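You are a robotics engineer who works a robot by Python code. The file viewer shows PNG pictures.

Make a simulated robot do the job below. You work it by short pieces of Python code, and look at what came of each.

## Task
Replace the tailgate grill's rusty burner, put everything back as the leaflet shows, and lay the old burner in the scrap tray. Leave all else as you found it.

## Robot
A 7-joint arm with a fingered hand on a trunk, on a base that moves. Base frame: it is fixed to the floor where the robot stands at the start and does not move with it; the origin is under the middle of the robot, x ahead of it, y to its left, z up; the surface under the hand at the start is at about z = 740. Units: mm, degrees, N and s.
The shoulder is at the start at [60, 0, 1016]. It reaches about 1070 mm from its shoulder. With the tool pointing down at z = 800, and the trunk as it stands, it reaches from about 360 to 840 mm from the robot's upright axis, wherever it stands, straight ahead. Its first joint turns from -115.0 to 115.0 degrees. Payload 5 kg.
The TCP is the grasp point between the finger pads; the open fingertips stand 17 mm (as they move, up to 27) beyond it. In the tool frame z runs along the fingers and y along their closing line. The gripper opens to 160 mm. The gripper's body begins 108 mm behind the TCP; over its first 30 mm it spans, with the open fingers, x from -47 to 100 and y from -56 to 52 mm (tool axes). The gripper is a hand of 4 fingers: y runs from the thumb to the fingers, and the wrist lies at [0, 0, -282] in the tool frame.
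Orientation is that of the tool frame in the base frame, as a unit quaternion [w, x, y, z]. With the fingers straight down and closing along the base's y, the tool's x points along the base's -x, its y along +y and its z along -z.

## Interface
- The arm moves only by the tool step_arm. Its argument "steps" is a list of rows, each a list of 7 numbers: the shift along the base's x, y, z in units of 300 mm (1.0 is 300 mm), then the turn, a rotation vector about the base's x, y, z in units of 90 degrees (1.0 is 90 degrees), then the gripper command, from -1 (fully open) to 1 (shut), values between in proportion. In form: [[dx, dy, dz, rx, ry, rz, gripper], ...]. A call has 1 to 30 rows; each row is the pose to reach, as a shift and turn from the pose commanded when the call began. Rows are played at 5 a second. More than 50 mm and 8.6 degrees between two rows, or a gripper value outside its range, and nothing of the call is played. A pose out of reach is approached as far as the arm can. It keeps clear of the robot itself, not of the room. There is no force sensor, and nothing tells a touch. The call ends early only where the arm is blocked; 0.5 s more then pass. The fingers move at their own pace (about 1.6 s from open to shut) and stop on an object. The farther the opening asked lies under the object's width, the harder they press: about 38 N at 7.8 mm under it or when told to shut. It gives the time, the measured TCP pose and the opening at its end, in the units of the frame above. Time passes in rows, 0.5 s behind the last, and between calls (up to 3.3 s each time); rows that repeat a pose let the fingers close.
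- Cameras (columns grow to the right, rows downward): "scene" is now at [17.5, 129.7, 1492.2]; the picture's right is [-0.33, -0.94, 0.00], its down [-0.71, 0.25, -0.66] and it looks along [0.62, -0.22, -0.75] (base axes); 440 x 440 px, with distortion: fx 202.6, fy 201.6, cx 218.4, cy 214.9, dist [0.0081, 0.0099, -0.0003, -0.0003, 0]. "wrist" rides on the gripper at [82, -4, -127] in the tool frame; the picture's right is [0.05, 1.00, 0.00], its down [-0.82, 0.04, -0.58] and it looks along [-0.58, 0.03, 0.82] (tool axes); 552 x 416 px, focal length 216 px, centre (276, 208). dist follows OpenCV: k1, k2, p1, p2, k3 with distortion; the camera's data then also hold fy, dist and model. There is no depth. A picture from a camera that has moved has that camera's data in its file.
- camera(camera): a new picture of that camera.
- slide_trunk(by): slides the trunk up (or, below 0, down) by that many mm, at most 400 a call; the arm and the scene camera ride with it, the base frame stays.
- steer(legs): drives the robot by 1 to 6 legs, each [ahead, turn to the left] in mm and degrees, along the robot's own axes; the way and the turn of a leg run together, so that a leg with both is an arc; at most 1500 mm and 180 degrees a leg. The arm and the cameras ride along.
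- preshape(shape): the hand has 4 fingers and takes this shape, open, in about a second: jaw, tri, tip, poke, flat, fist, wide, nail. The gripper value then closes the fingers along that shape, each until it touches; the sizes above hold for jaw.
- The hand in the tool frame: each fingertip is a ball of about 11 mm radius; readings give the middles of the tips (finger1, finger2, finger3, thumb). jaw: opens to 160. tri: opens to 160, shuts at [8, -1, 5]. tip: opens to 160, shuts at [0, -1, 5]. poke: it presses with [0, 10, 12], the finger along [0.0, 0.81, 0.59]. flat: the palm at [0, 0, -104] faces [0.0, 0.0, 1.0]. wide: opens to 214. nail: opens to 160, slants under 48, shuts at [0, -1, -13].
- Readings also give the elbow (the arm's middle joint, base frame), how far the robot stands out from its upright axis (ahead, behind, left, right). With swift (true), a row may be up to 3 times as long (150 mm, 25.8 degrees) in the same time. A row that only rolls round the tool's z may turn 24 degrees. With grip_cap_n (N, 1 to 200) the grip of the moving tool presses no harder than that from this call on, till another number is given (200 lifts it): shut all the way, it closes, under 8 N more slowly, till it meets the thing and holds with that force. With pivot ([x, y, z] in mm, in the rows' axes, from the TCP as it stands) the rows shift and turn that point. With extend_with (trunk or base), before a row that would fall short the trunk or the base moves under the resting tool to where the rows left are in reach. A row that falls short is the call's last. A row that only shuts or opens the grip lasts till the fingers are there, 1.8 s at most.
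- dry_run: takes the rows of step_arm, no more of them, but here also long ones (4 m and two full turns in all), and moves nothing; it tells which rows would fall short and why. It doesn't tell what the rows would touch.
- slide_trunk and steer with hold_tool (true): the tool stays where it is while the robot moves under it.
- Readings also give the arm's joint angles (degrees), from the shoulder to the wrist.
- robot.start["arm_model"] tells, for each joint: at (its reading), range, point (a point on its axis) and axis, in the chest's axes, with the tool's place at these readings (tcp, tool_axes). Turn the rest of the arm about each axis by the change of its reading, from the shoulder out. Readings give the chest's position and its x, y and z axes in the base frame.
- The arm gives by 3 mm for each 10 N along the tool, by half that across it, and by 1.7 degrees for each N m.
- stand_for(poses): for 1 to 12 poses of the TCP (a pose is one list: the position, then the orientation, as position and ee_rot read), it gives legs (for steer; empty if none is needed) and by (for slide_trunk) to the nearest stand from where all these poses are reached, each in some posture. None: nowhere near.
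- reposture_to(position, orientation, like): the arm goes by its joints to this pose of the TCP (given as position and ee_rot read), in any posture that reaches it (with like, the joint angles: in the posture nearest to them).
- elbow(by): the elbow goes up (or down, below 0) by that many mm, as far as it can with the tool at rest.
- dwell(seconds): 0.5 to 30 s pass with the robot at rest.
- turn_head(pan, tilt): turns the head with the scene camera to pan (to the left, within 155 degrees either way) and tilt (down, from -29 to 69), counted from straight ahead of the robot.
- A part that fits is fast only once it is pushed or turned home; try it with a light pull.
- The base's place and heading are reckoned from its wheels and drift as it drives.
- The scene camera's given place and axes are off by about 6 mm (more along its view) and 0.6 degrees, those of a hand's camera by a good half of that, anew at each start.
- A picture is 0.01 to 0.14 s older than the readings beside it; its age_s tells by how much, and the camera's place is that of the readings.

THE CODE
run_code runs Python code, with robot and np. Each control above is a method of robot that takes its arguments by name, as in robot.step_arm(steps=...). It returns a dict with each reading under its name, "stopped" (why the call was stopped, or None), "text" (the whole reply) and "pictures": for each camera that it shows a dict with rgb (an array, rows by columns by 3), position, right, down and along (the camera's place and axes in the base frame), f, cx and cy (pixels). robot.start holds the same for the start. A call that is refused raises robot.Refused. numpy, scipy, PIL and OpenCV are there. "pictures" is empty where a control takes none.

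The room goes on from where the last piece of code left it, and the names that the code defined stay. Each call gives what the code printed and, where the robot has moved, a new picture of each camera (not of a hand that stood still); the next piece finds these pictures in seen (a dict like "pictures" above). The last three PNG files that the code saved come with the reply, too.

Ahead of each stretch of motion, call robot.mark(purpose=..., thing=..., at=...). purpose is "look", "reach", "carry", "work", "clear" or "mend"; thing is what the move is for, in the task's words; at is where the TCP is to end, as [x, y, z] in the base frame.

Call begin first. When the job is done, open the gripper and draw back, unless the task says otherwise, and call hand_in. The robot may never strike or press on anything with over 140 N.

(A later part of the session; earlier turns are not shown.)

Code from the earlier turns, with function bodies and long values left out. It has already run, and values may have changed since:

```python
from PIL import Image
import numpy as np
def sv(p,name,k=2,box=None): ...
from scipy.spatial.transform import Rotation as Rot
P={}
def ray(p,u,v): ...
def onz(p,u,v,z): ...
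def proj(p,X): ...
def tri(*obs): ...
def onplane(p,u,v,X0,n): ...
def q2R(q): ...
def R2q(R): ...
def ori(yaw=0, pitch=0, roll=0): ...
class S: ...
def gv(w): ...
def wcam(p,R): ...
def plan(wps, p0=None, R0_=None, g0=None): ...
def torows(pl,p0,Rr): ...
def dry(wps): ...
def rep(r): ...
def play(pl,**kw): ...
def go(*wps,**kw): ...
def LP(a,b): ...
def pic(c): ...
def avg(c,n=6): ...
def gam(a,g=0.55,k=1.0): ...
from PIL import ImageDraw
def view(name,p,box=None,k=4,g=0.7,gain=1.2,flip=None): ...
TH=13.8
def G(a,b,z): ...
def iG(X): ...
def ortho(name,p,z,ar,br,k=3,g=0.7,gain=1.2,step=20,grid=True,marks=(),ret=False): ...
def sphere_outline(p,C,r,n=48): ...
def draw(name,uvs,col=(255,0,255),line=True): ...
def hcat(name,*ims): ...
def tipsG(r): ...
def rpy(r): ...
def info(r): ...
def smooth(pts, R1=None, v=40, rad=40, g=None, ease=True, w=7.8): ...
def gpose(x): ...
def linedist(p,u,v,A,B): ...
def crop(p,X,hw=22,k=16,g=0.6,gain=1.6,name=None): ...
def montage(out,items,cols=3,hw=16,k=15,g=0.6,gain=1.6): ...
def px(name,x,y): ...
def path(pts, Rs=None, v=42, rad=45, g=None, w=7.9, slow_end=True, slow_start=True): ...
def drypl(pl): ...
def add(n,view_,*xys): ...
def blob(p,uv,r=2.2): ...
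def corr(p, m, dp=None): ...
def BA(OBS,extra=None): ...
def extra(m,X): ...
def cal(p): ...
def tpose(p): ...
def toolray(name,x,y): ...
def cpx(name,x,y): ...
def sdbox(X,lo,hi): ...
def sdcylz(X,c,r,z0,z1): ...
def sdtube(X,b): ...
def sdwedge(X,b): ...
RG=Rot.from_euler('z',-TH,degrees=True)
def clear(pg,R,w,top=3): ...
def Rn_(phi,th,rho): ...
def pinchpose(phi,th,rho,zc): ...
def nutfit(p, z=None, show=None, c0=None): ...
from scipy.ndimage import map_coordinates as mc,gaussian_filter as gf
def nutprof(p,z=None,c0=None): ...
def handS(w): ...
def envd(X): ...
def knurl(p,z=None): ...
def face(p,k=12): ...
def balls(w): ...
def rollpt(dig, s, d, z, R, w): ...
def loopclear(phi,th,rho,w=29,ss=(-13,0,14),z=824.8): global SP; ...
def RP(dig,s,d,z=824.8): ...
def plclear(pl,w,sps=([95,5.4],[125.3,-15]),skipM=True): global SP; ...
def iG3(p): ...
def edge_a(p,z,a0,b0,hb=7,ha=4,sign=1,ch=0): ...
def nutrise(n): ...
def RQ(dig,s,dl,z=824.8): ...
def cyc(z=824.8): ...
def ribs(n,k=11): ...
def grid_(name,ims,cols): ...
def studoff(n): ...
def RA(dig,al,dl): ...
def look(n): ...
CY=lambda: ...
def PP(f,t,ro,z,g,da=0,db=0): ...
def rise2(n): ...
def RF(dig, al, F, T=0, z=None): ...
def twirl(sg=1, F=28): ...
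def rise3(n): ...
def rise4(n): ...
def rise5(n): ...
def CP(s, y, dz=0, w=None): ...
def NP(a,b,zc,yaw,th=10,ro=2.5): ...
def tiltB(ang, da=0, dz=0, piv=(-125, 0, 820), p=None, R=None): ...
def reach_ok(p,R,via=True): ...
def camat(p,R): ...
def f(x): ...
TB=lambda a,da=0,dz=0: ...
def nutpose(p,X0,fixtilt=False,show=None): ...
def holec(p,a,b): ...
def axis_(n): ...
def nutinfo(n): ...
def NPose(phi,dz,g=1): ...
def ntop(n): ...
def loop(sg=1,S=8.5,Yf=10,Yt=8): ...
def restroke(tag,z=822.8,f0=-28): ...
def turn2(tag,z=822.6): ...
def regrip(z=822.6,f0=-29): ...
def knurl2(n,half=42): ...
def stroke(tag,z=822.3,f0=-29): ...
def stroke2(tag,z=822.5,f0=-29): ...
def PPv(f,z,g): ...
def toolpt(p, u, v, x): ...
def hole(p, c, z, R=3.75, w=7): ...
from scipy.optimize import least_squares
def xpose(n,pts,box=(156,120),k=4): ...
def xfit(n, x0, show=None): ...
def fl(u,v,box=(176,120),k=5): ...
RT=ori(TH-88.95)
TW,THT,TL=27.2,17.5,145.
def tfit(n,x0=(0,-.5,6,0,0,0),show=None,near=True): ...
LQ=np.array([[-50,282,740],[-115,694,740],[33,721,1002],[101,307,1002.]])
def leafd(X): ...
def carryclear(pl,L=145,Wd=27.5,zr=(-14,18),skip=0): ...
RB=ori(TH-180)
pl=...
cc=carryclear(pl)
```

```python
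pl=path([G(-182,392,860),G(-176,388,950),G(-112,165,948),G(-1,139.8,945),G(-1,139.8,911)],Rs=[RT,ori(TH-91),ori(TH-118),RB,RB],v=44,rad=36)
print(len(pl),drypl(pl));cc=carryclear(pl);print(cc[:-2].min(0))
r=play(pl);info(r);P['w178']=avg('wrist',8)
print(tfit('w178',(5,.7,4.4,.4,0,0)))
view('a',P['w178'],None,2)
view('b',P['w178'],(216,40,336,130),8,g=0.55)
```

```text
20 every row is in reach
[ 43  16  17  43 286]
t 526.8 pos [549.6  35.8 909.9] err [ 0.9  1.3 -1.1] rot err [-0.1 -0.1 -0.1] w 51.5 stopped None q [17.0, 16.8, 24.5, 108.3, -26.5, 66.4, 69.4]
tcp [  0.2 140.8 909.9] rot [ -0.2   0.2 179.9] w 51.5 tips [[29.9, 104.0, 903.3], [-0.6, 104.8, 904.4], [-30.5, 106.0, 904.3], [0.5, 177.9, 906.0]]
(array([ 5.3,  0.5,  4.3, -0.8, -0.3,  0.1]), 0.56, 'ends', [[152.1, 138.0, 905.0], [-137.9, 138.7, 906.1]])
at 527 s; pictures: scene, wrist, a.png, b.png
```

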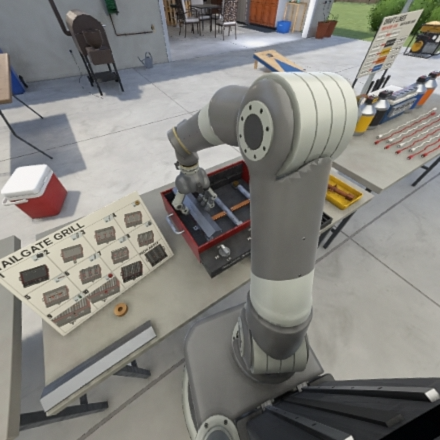

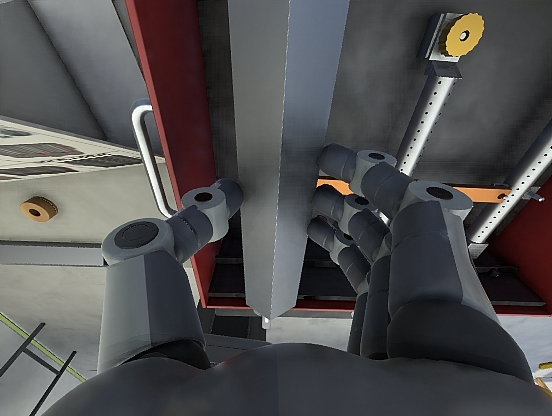

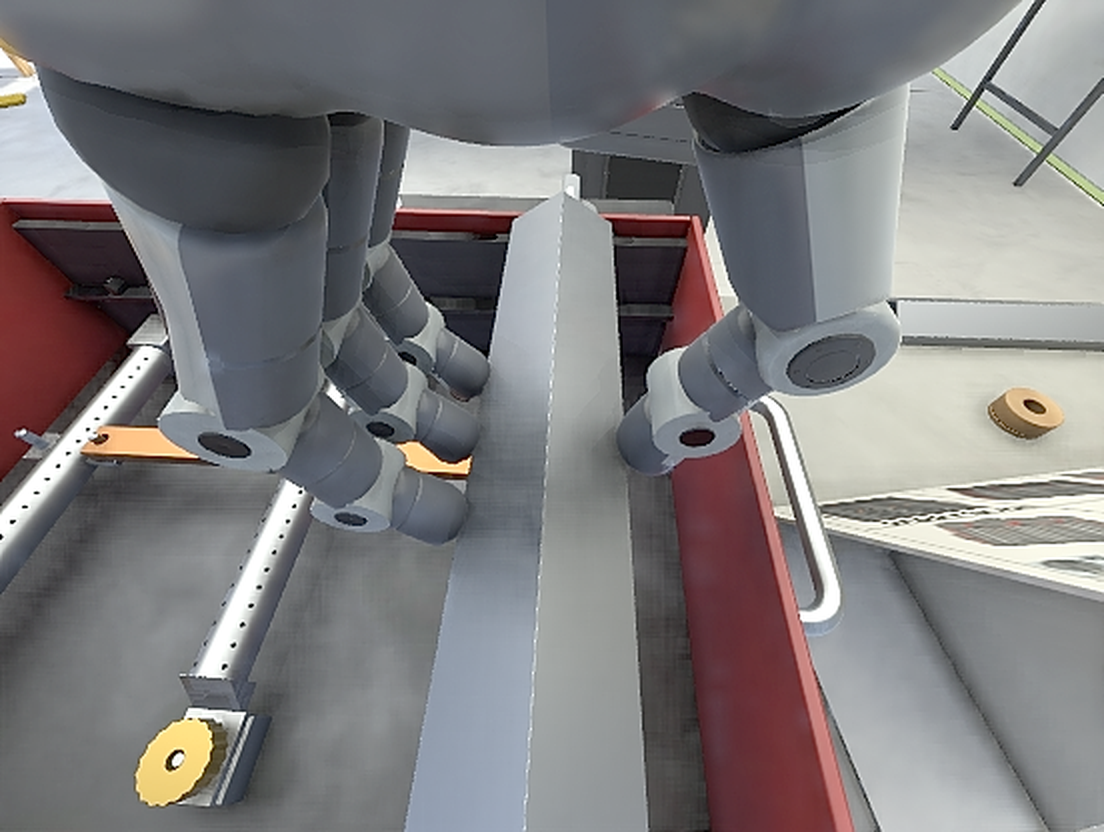

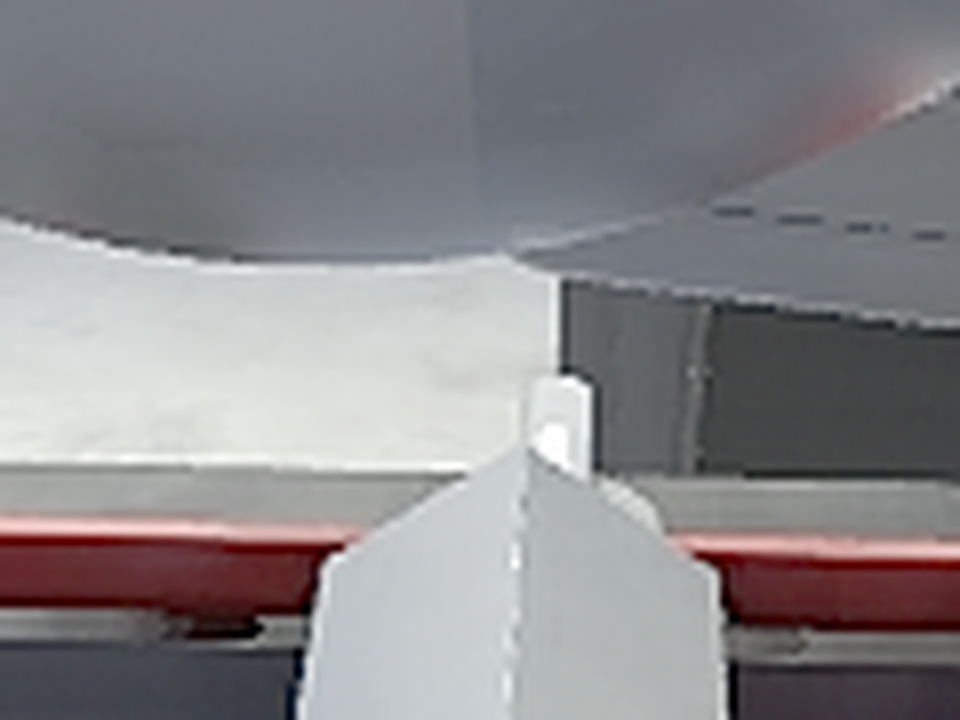

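```python
for n,z in (('w31',4),('w32',4),('w36',28),('w37',4),('w40',30),('w41',4)):
    best=None
    for x0 in (0,5):
      for y0 in (-3,0,3):
        for ro in (0,-3,3):
            try: o=tfit(n,(x0,y0,z,ro,0,0))
            except Exception as e: continue
            if best is None or o[1]<best[1]: best=o
    print(n,iG3(tpose(P[n])[0]).round(1),best)
p=cal(P['w178'])
hcat('b',ortho(None,p,886.4,(-175,-125),(60,220),k=7,step=10,g=.55))
hcat('c',ortho(None,p,844.5,(-165,-115),(60,220),k=7,step=10,g=.45))
hcat('a',ortho(None,cal(P['w40']),886.4,(125,175),(60,220),k=7,step=10,g=.55))
```

```text
w31 [  0.1   0.7 858.1] (array([ 6.1,  0.8,  0.1,  2.4, -0.2,  0.3]), 0.3, 'ends', [[-151.0, 2.5, 857.7], [139.0, 0.5, 858.2]])
w32 [  1.9  -0.7 927.2] (array([ 5.4,  0.7,  0.5,  2.2, -0.2,  0.2]), 0.37, 'ends', [[-148.5, 0.9, 926.0], [141.5, -0.9, 927.4]])
w36 [   1.6 -136.9  884.4] (array([ 8.4, -1.1, 26.2,  0.6, -0.4,  0.2]), 0.4, 'ends', [[-151.8, -137.0, 857.7], [138.2, -139.1, 858.8]])
w37 [   2.5 -136.9  926.4] (array([ 6.8, -3.5,  3.3,  0.8, -0.1,  0.2]), 0.3, 'ends', [[-149.3, -140.6, 922.8], [140.7, -140.3, 923.3]])
w40 [ -0.2 138.2 885.9] (array([ 4.1,  1.3, 26.9,  4.4, -0.1,  0.7]), 0.26, 'ends', [[-149.3, 142.5, 858.7], [140.7, 140.4, 859.7]])
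w41 [  0.5 142.2 928.3] (array([ 6.8, -0.3,  1.5,  4.9,  0.4,  0.7]), 0.38, 'ends', [[-151.4, 143.1, 927.4], [138.6, 140.9, 926.0]])
at 527 s; pictures: b.png, c.png, a.png
```

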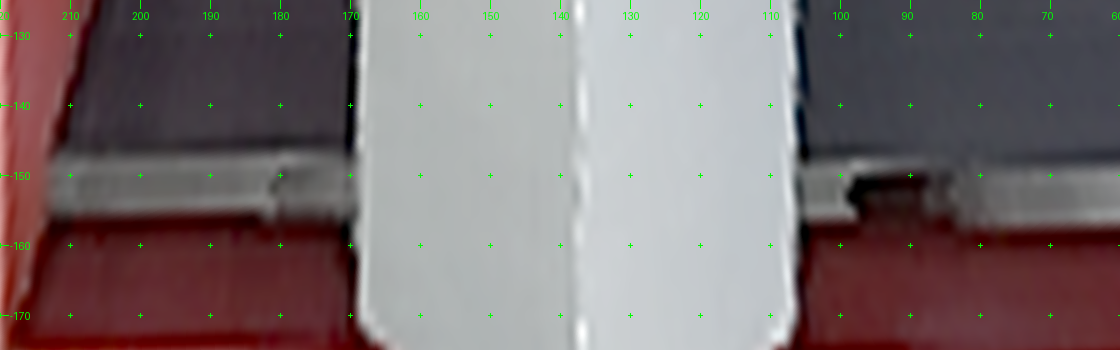

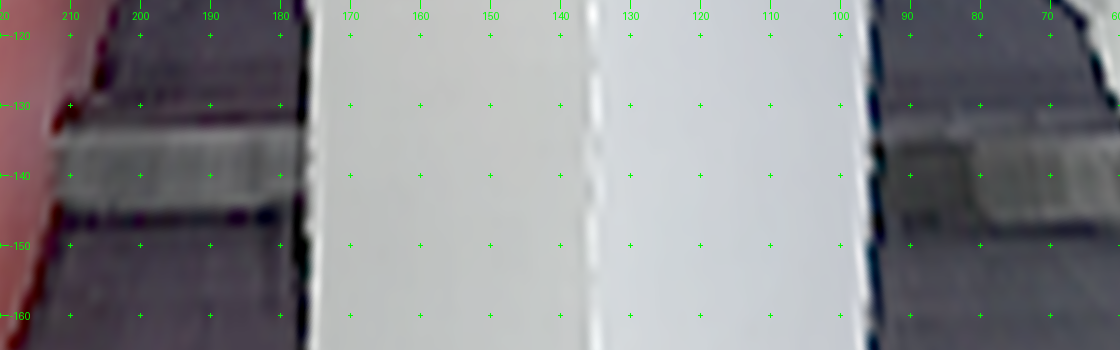

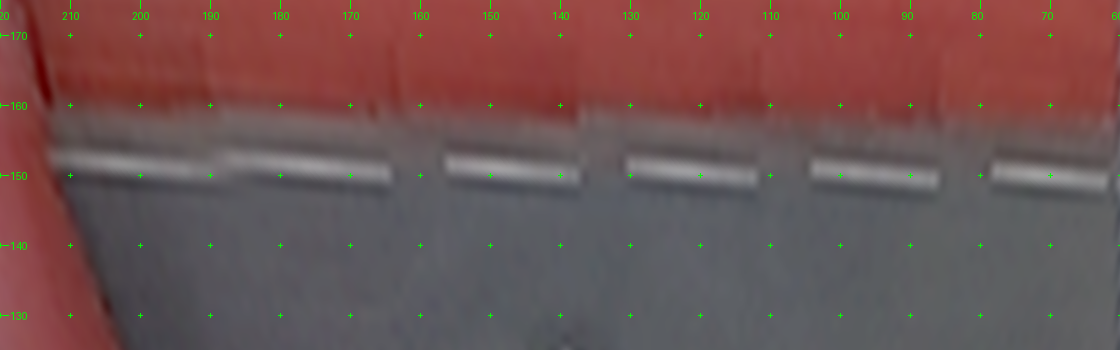

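```python
ta,tb=-1.4,140.6
pl=[(G(ta,tb,z),RB,1.) for z in (907,902,896,888,879,872)]
r=play(pl);info(r);P['w179']=avg('wrist',6);print(tfit('w179',(5,.7,4.4,.4,0,0)))
hcat('c',ortho(None,cal(P['w179']),844.5,(-165,-115),(60,220),k=7,step=10,g=.45))
```

```text
t 528.4 pos [547.4  35.8 877. ] err [-0.7  0.6  5. ] rot err [-0.2 -0.3 -0.1] w 31.4 stopped None q [16.1, 19.2, 23.7, 110.6, -26.2, 60.8, 72.5]
tcp [ -1.9 141.3 877. ] rot [ -0.3   0.4 179.9] w 31.4 tips [[27.9, 118.9, 873.0], [-2.1, 118.1, 873.1], [-31.8, 119.7, 872.7], [-2.7, 158.6, 878.7]]
(array([-65.1,  -0.6,  -6.8,  -2.7,  16.4,   0.4]), 1.23, 'ends', [[72.9, 139.9, 923.9], [-205.0, 139.9, 841.2]])
at 528 s; pictures: scene, wrist, c.png
```

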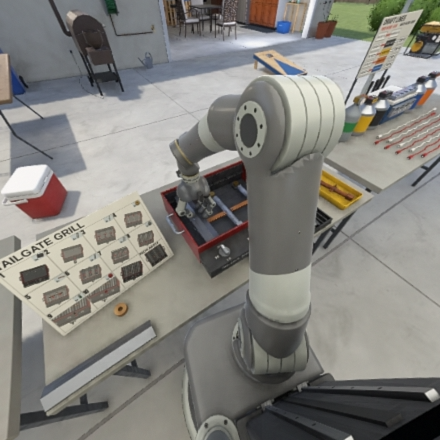

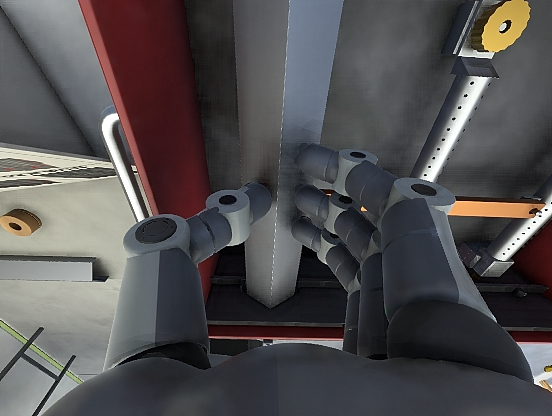

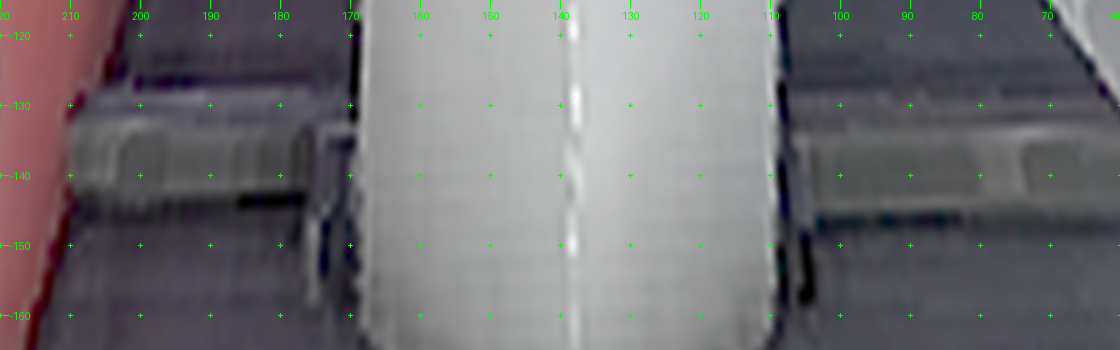

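```python
robot.mark(purpose='clear',thing='left tent',at=G(-1,140,930).tolist())
pl=[(G(ta,tb,879),RB,gv(60)),(G(ta,tb,890),RB,gv(66)),(G(ta,tb,912),RB,gv(70)),(G(ta,tb,930),RB,gv(70))]
r=play(pl);info(r);P['w180']=avg('wrist',8)
for n,z in (('w179',18),('w180',72)): print(tfit(n,(5,.7,z,.4,0,0),show='b'))
view('a',P['w180'],None,2)
P['s17']=avg('scene',6);view('c',P['s17'],(150,150,270,270),8)
```

```text
t 529.7 pos [548.4  35.6 930.5] err [0.3 0.4 0.5] rot err [-0.1 -0.1 -0.1] w 68.9 stopped None q [16.5, 15.1, 23.8, 107.1, -26.3, 69.5, 67.4]
tcp [ -1.  140.9 930.5] rot [ -0.2   0.2 179.9] w 68.9 tips [[28.5, 95.5, 924.4], [-0.6, 95.8, 924.1], [-31.3, 95.7, 924.4], [-1.5, 187.8, 926.5]]
(array([ 6. ,  0.4, 17.8, -0.7, -0.5,  0.2]), 0.57, 'ends', [[150.1, 138.0, 857.7], [-139.9, 139.5, 858.8]])
(array([ 5.3, -0.6, 70. , -1. , -0.6,  0.2]), 0.25, 'ends', [[151.7, 138.9, 859.4], [-138.3, 140.6, 861.6]])
at 530 s; pictures: scene, wrist, b.png, a.png, c.png
```

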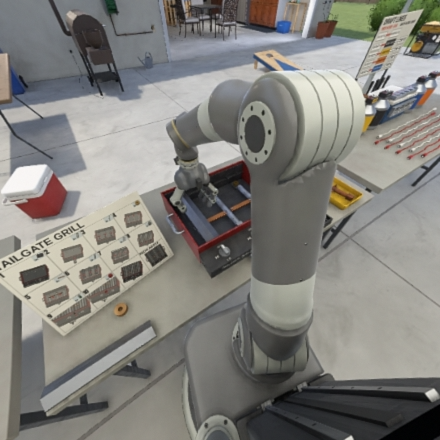

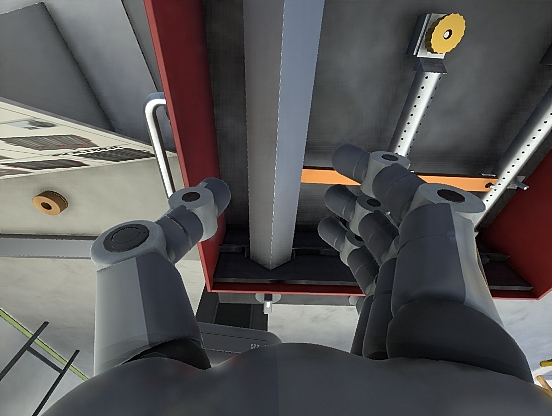

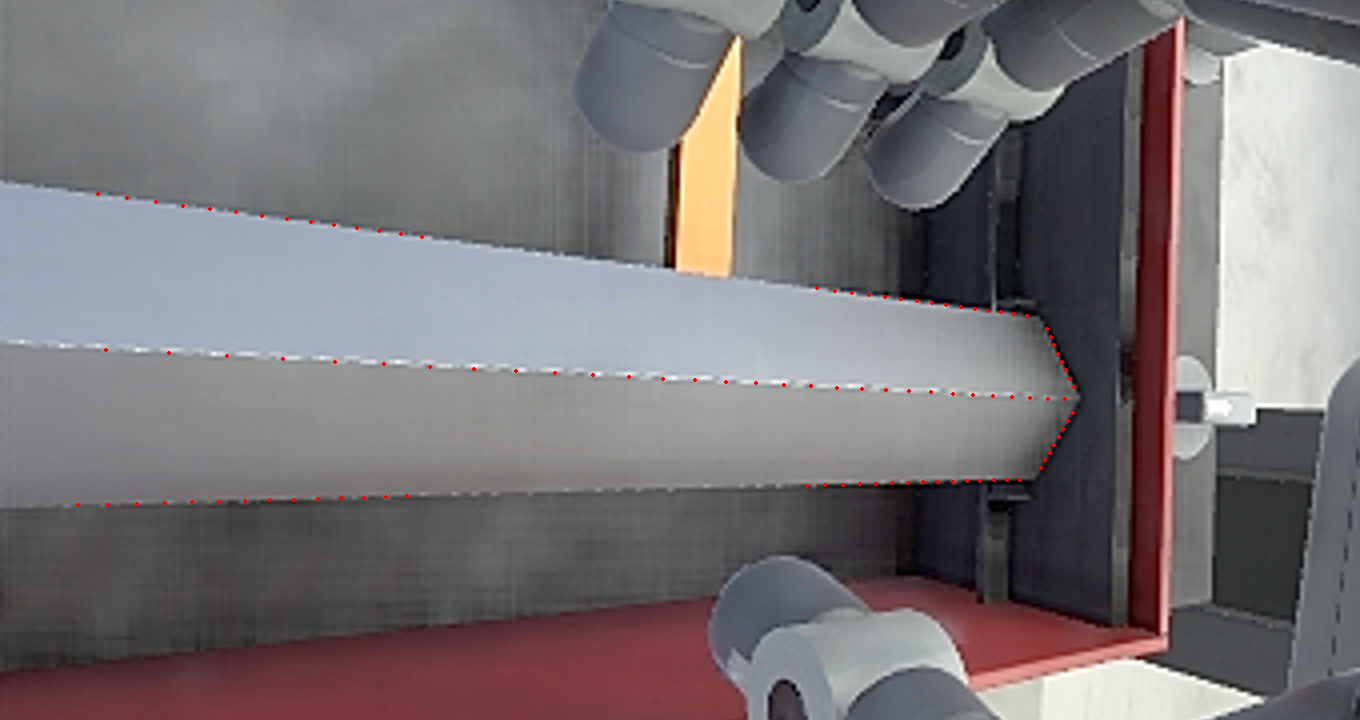

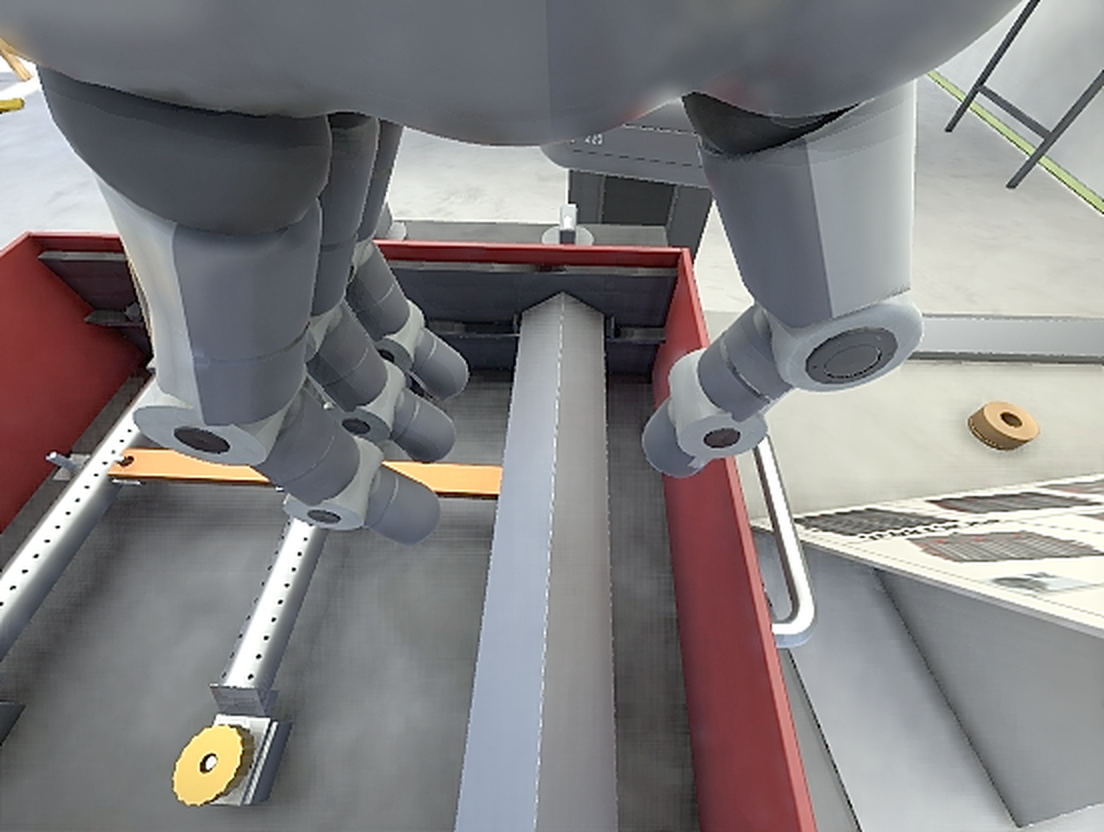

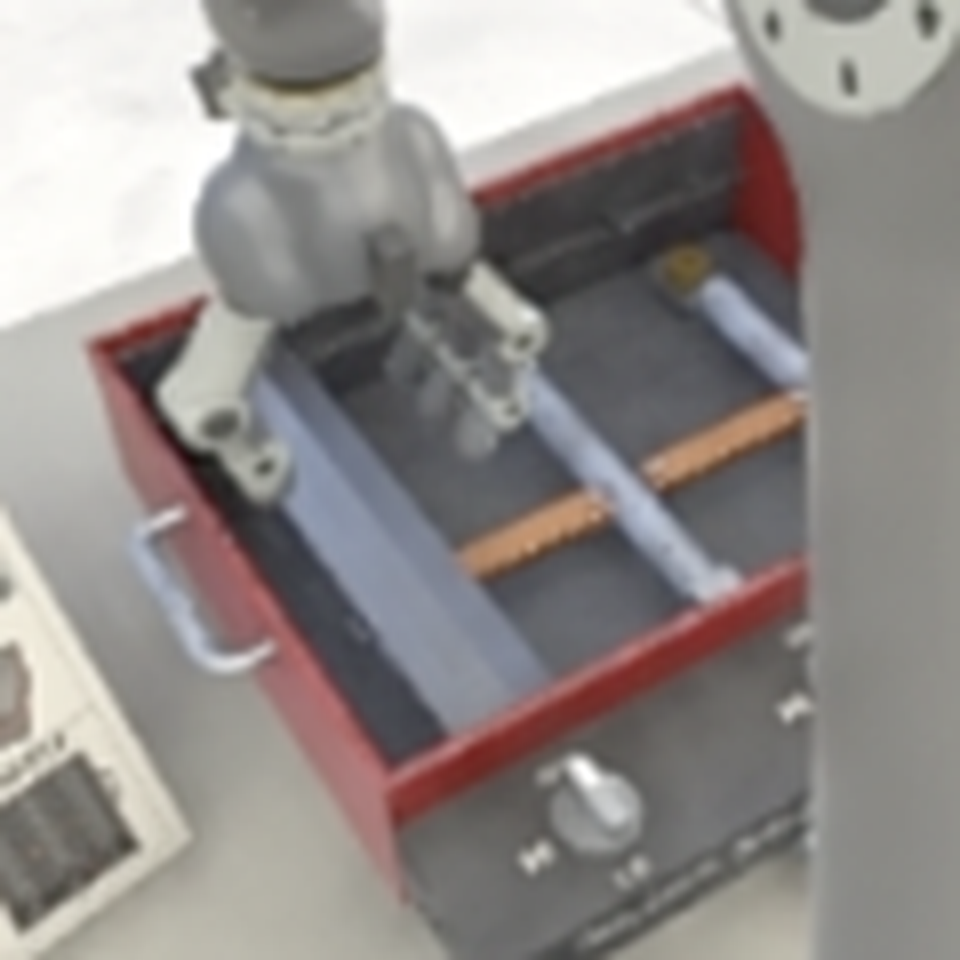

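```python
RT=ori(TH-90,0,2)
pl=path([G(-110,230,935),G(-225,480,925),G(-251,598,835)],Rs=[ori(TH-140),ori(TH-97),RT],v=46,rad=70,g=gv(76))
print(len(pl),drypl(pl));cc=carryclear(pl,L=45,Wd=60,zr=(-14,18));print(cc.min(0))
print(drypl([(G(-251,598,835),RT,0),(G(-251,598,756),RT,0)]))
robot.mark(purpose='reach',thing='right tent',at=G(-251,598,757).tolist())
r=play(pl);info(r);P['w181']=avg('wrist',8)
view('a',P['w181'],None,2)
hcat('c',ortho(None,cal(P['w181']),752,(-300,-200),(430,720),k=4,step=10))
print(tfit('w181',(5,0,81,-2,0,0),show='b'))
```

```text
18 every row is in reach
[ 76  13  67  28 296]
every row is in reach
t 533.7 pos [196.1 421.9 836.5] err [-0.5  2.   1.5] rot err [ 0.1  0.1 -0.2] w 75.7 stopped None q [-28.3, 22.8, 51.2, 121.5, -41.4, 53.9, 68.6]
tcp [-251.   600.1  836.5] rot [  1.6  -1.5 -90.2] w 75.7 tips [[-202.6, 630.2, 831.4], [-203.1, 600.1, 832.0], [-203.4, 569.0, 832.5], [-301.1, 599.9, 830.3]]
(array([ 6. , -4.7, 80.2,  2.1, -0.8, -0.1]), 0.53, 'ends', [[-250.5, 751.3, 752.8], [-251.4, 461.3, 756.6]])
at 534 s; pictures: scene, wrist, a.png, c.png, b.png
```

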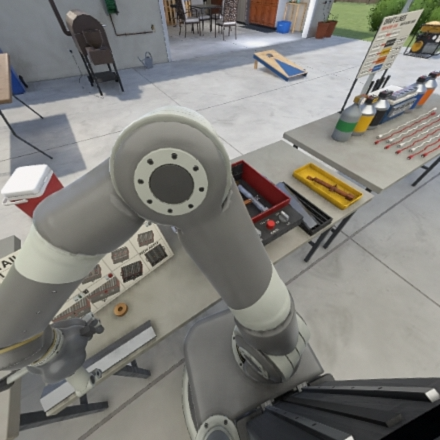

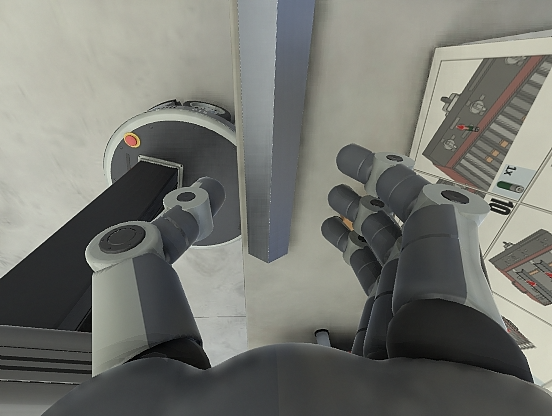

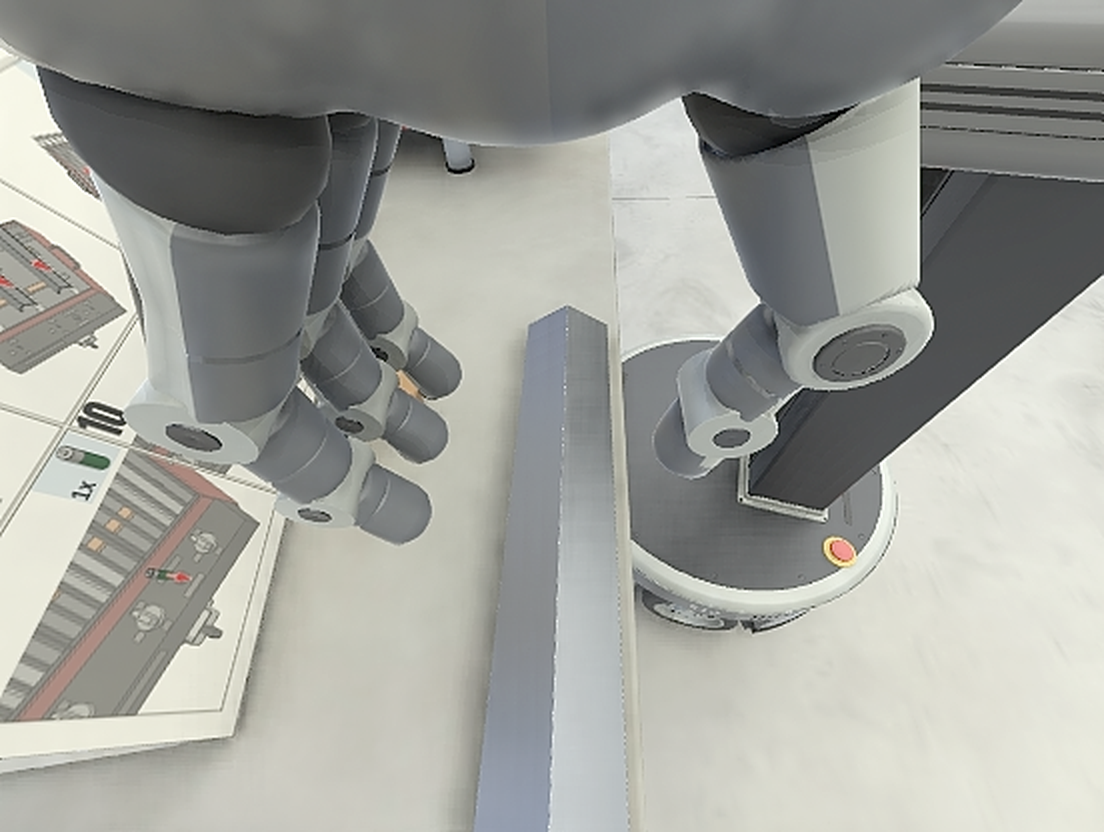

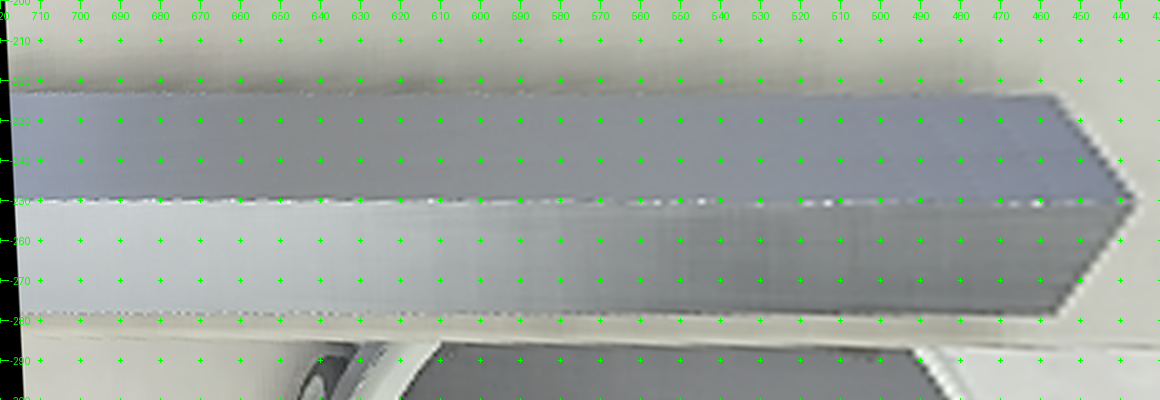

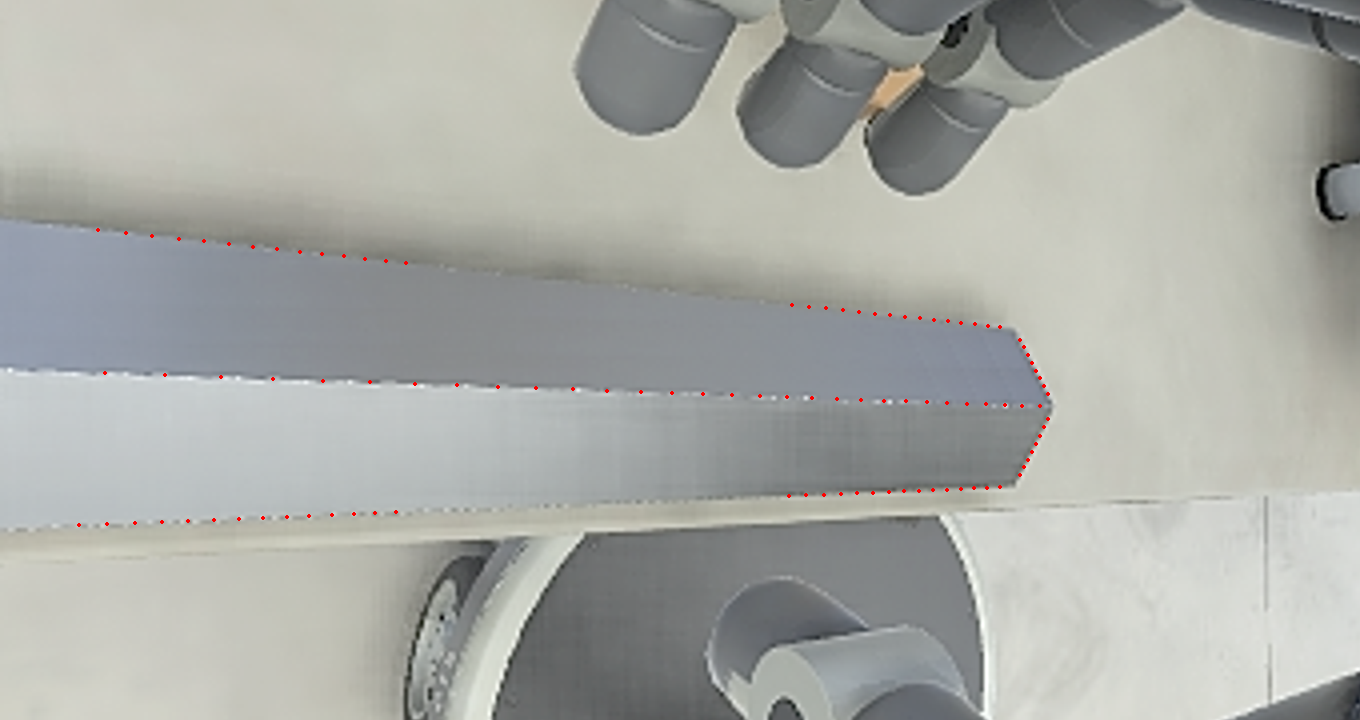

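```python
RT=ori(TH-90.1,0,1.3);tg=G(-250.6,599.5,756)
pl=path([G(-250.6,599.5,764)],Rs=[RT],v=28,g=gv(76))+[(G(-250.6,599.5,759),RT,gv(76)),(tg,RT,gv(76))]
r=play(pl,grip_cap_n=25);info(r)
r=play([(tg,RT,1.)]*4);info(r)
robot.mark(purpose='carry',thing='right tent',at=G(0,-140,861).tolist())
r=play([(tg+[0,0,dz],RT,1.) for dz in (3,9,18,30)]);info(r);P['w182']=avg('wrist',8)
print(tfit('w182',(5,0,3,0,0,0),show='b'))
```

```text
t 535.5 pos [197.  422.7 757.2] err [0.4 1.3 1.2] rot err [ 0.  -0.   0.1] w 75.9 stopped None q [-35.1, 32.2, 43.6, 123.3, -50.2, 44.2, 80.7]
tcp [-249.9  600.7  757.2] rot [  1.  -1. -90.] w 75.9 tips [[-201.1, 630.9, 752.4], [-202.1, 600.9, 752.2], [-202.2, 569.8, 752.7], [-300.1, 600.3, 751.6]]
t 537.4 pos [197.2 420.8 756.9] err [ 0.6 -0.6  0.9] rot err [ 0.3 -0.2 -0.1] w 51.3 stopped None q [-35.2, 31.9, 43.5, 123.5, -50.3, 44.0, 81.1]
tcp [-250.2  598.8  756.9] rot [  1.4  -1.1 -90.1] w 51.3 tips [[-216.6, 629.1, 752.5], [-216.4, 598.4, 752.1], [-215.9, 569.3, 751.4], [-290.9, 598.7, 752.8]]
t 538.7 pos [195.8 420.9 786.2] err [-0.8 -0.5  0.2] rot err [ 0.1  0.1 -0.1] w 50.9 stopped None q [-32.3, 28.8, 46.7, 122.9, -46.6, 47.7, 76.0]
tcp [-251.5  599.2  786.2] rot [  1.   -0.9 -90.1] w 50.9 tips [[-217.9, 629.5, 781.6], [-218.4, 598.5, 780.9], [-217.3, 569.7, 780.6], [-292.3, 599.1, 782.3]]
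(array([ 3.9, -1.8,  2.2,  3.3,  0.5, -0.3]), 0.54, 'ends', [[-251.3, 748.4, 785.7], [-250.7, 458.4, 782.4]])
at 539 s; pictures: scene, wrist, b.png
```

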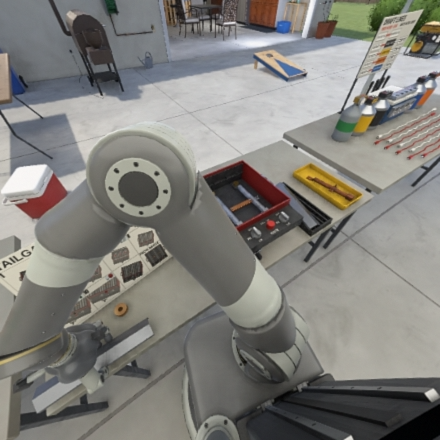

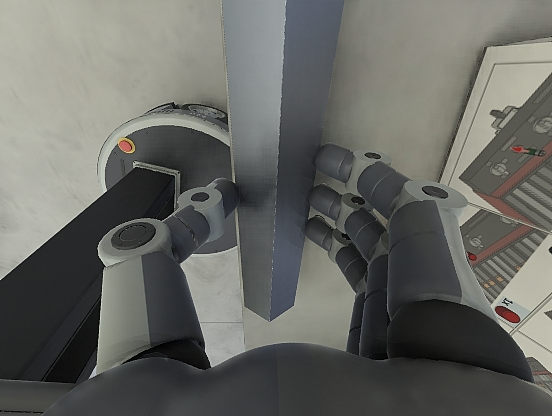

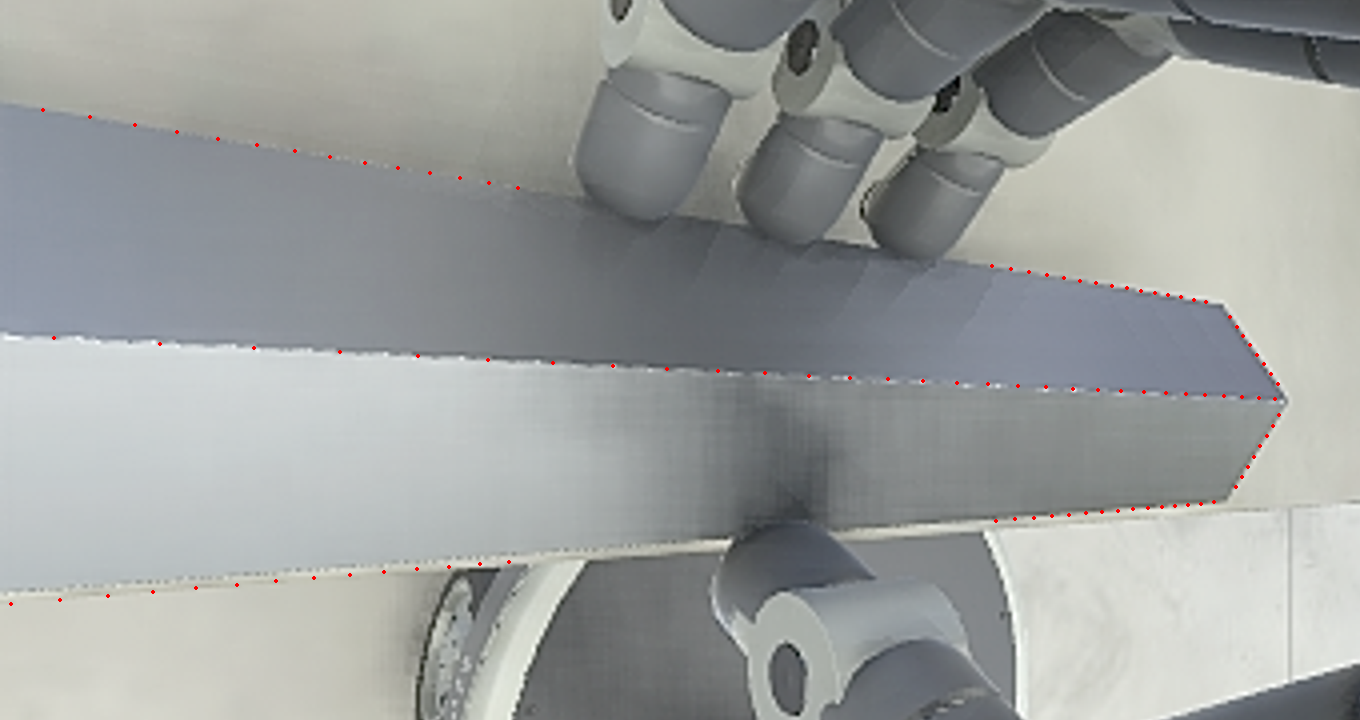

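```python
RE=ori(TH,-3,0)
pl=path([G(-243,585,850),G(-185,420,955),G(-60,110,950),G(-1.5,-138.5,948),G(-1.5,-138.5,915)],Rs=[RT,ori(TH-88),ori(TH-55),RE,RE],v=46,rad=45)
print(len(pl),drypl(pl));cc=carryclear(pl);print(cc[:-3].min(0))
assert cc[:-3,1].min()>15 and cc[:,0].min()>35
r=play(pl);info(r);P['w183']=avg('wrist',8)
x183=tfit('w183',(5,-1.5,3,1,0,0),show='b');print(x183)
view('a',P['w183'],None,2)
p=cal(P['w183'])
hcat('c',ortho(None,p,886.4,(125,175),(-220,-60),k=7,step=10,g=.55))
```

```text
24 every row is in reach
[111  24  83  50 303]
t 544.0 pos [ 613.5 -238.2  913.2] err [-1.1 -2.3 -1.8] rot err [ 0.1  0.2 -0.1] w 50.2 stopped None q [37.1, 33.9, 21.4, 82.1, -37.7, 82.0, -140.5]
tcp [  -3.1 -140.5  913.2] rot [ 0.2  3.2 -0.1] w 50.2 tips [[-33.4, -107.4, 909.2], [-2.8, -107.5, 907.3], [27.0, -108.0, 905.5], [-3.2, -181.3, 910.1]]
(array([ 6. , -1.4,  3.3,  2.8, -0.6, -0.2]), 0.43, 'ends', [[-152.8, -142.8, 915.9], [136.9, -141.7, 903.0]])
at 544 s; pictures: scene, wrist, b.png, a.png, c.png
```

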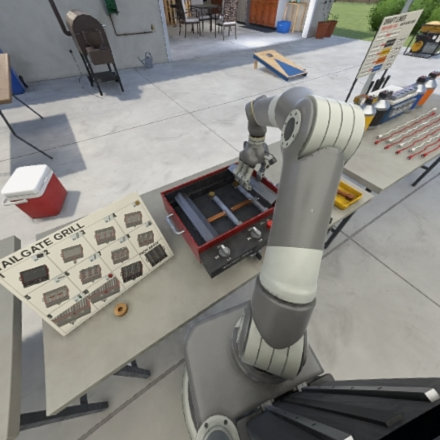

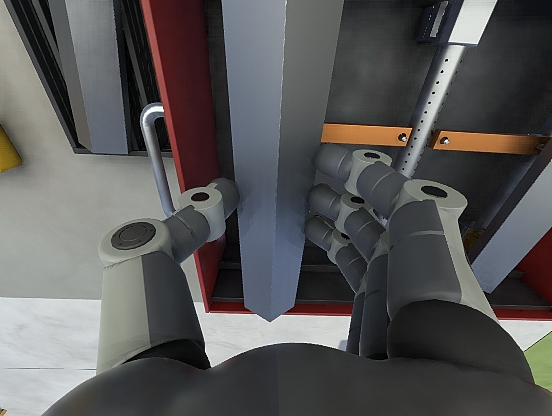

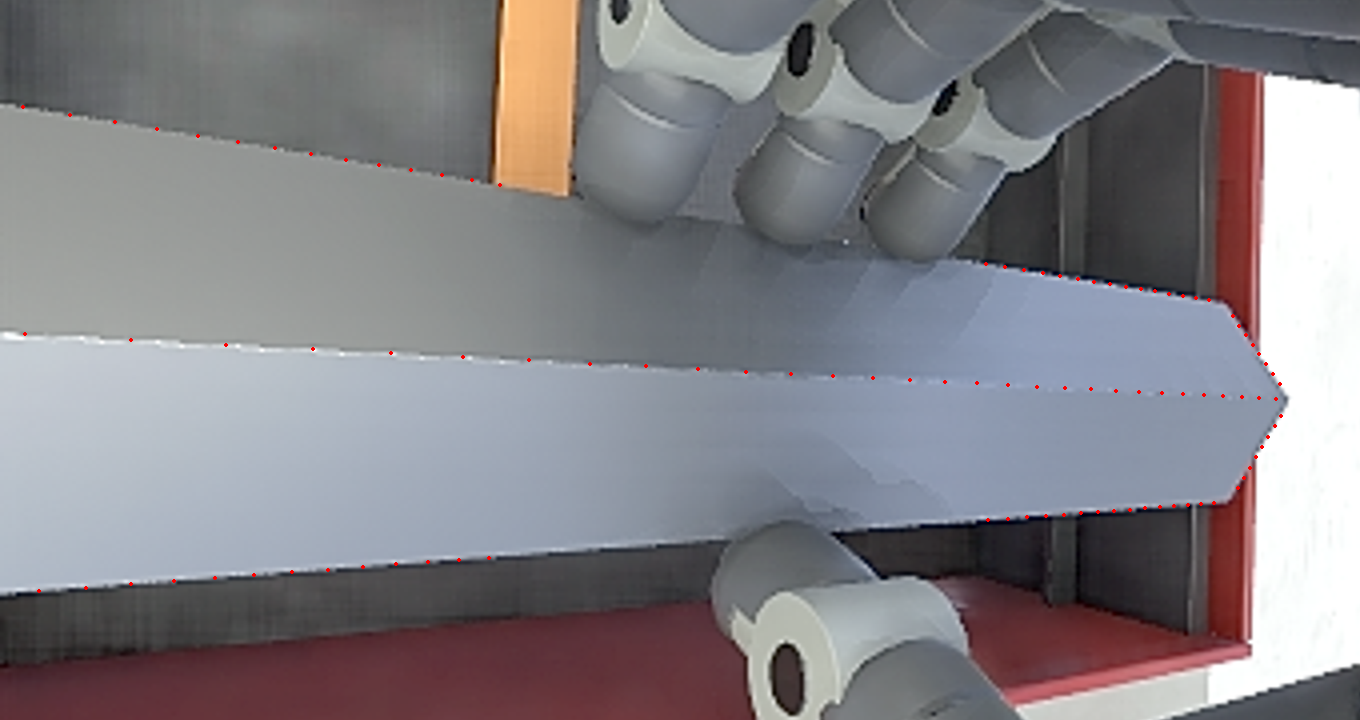

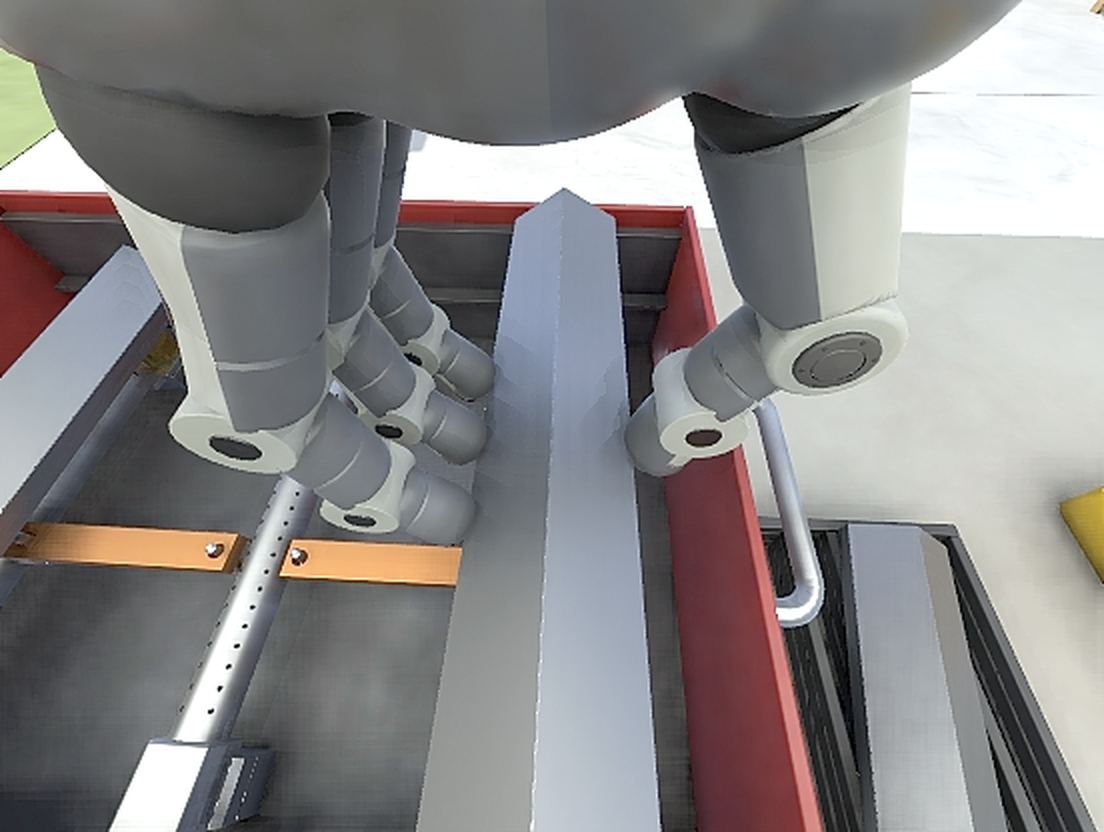

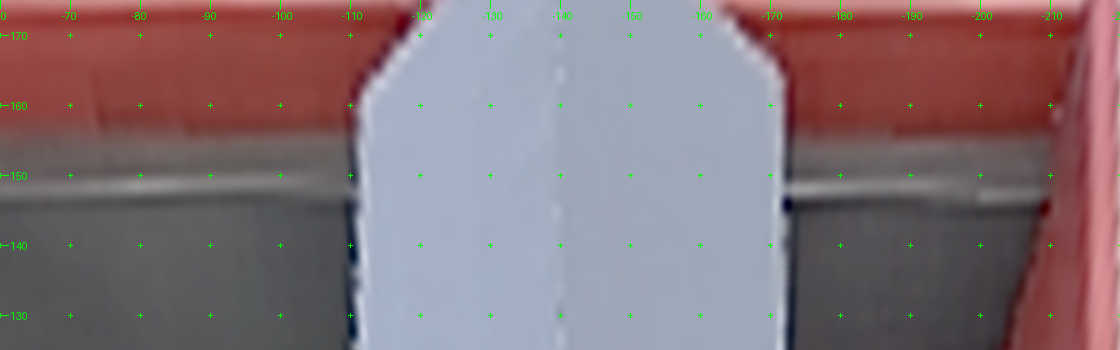

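```python
for u,v in ((214,549),(298,555)): print(iG3(onz(p,552-u/2,416-v/2,835)).round(1))
hcat('c',ortho(None,p,899,(-120,170),(-230,-190),k=3,step=10,g=.7),ortho(None,p,844.5,(120,165),(-220,-60),k=6,step=10,g=.45))
hcat('b',ortho(None,cal(P['w166']),844.5,(-165,-120),(-220,10),k=5,step=10,g=.45))
for n in ('w36','w37'): hcat('a',ortho(None,cal(P['w36']),844.5,(120,165),(-220,-60),k=6,step=10,g=.45))
```

```text
[-30.   21.4 835. ]
[-31.  -20.3 835. ]
at 544 s; pictures: c.png, b.png, a.png
```

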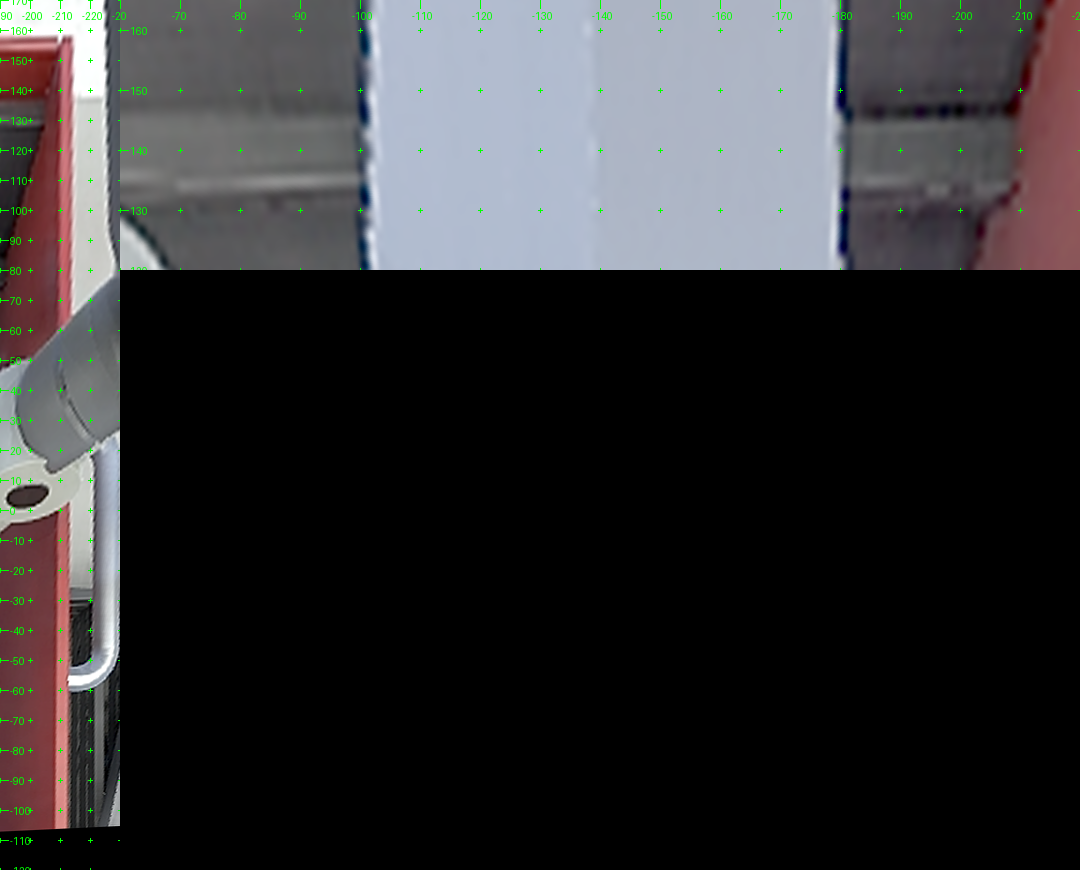

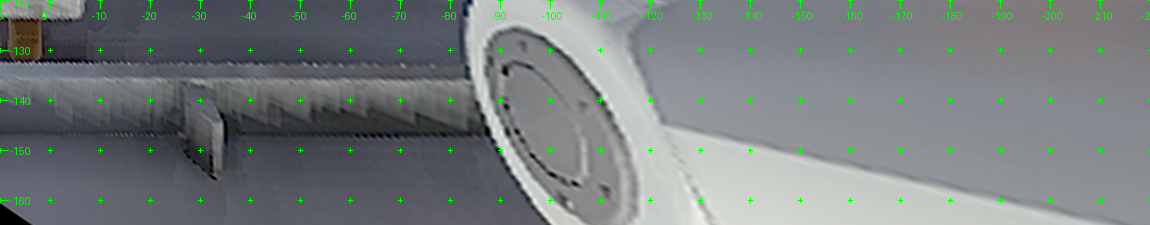

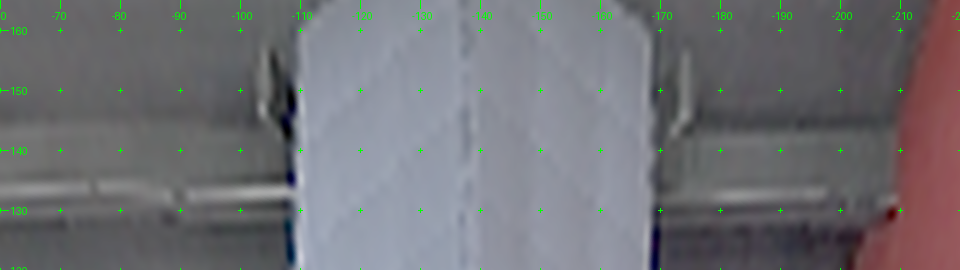

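```python
tb=-136.3
pl=[(G(-1.5,tb,911),RE,1.),(G(-1.5,tb,906.5),RE,1.),(G(-0.3,tb,903.5),RE,1.),(G(0.5,tb,901.5),RE,1.),(G(0.5,tb,897),RE,1.),(G(0.5,tb,891),RE,1.),(G(0.3,tb,883),ori(TH,-2,0),1.),(G(0,tb,876),ori(TH,-1,0),1.)]
r=play(pl);info(r);P['w184']=avg('wrist',6);print(tfit('w184',x183[0]))
hcat('c',ortho(None,cal(P['w184']),850,(120,175),(-220,-60),k=6,step=10,g=.45))
```

```text
t 546.0 pos [ 617.2 -233.1  878.6] err [1.7 0.3 2.6] rot err [-0.2 -0.2 -0.1] w 23.9 stopped None q [37.6, 35.0, 21.9, 86.0, -35.2, 73.7, -136.5]
tcp [   1.7 -136.4  878.6] rot [-0.2  0.8 -0.1] w 23.9 tips [[-27.4, -116.1, 872.5], [1.9, -116.0, 873.2], [31.8, -112.4, 872.3], [1.8, -160.6, 875.1]]
(array([-54.2,  -1.9, -10.3,   0.5,  15.9,  -0.7]), 1.36, 'ends', [[-82.8, -141.3, 929.0], [194.7, -138.7, 844.7]])
at 546 s; pictures: scene, wrist, c.png
```

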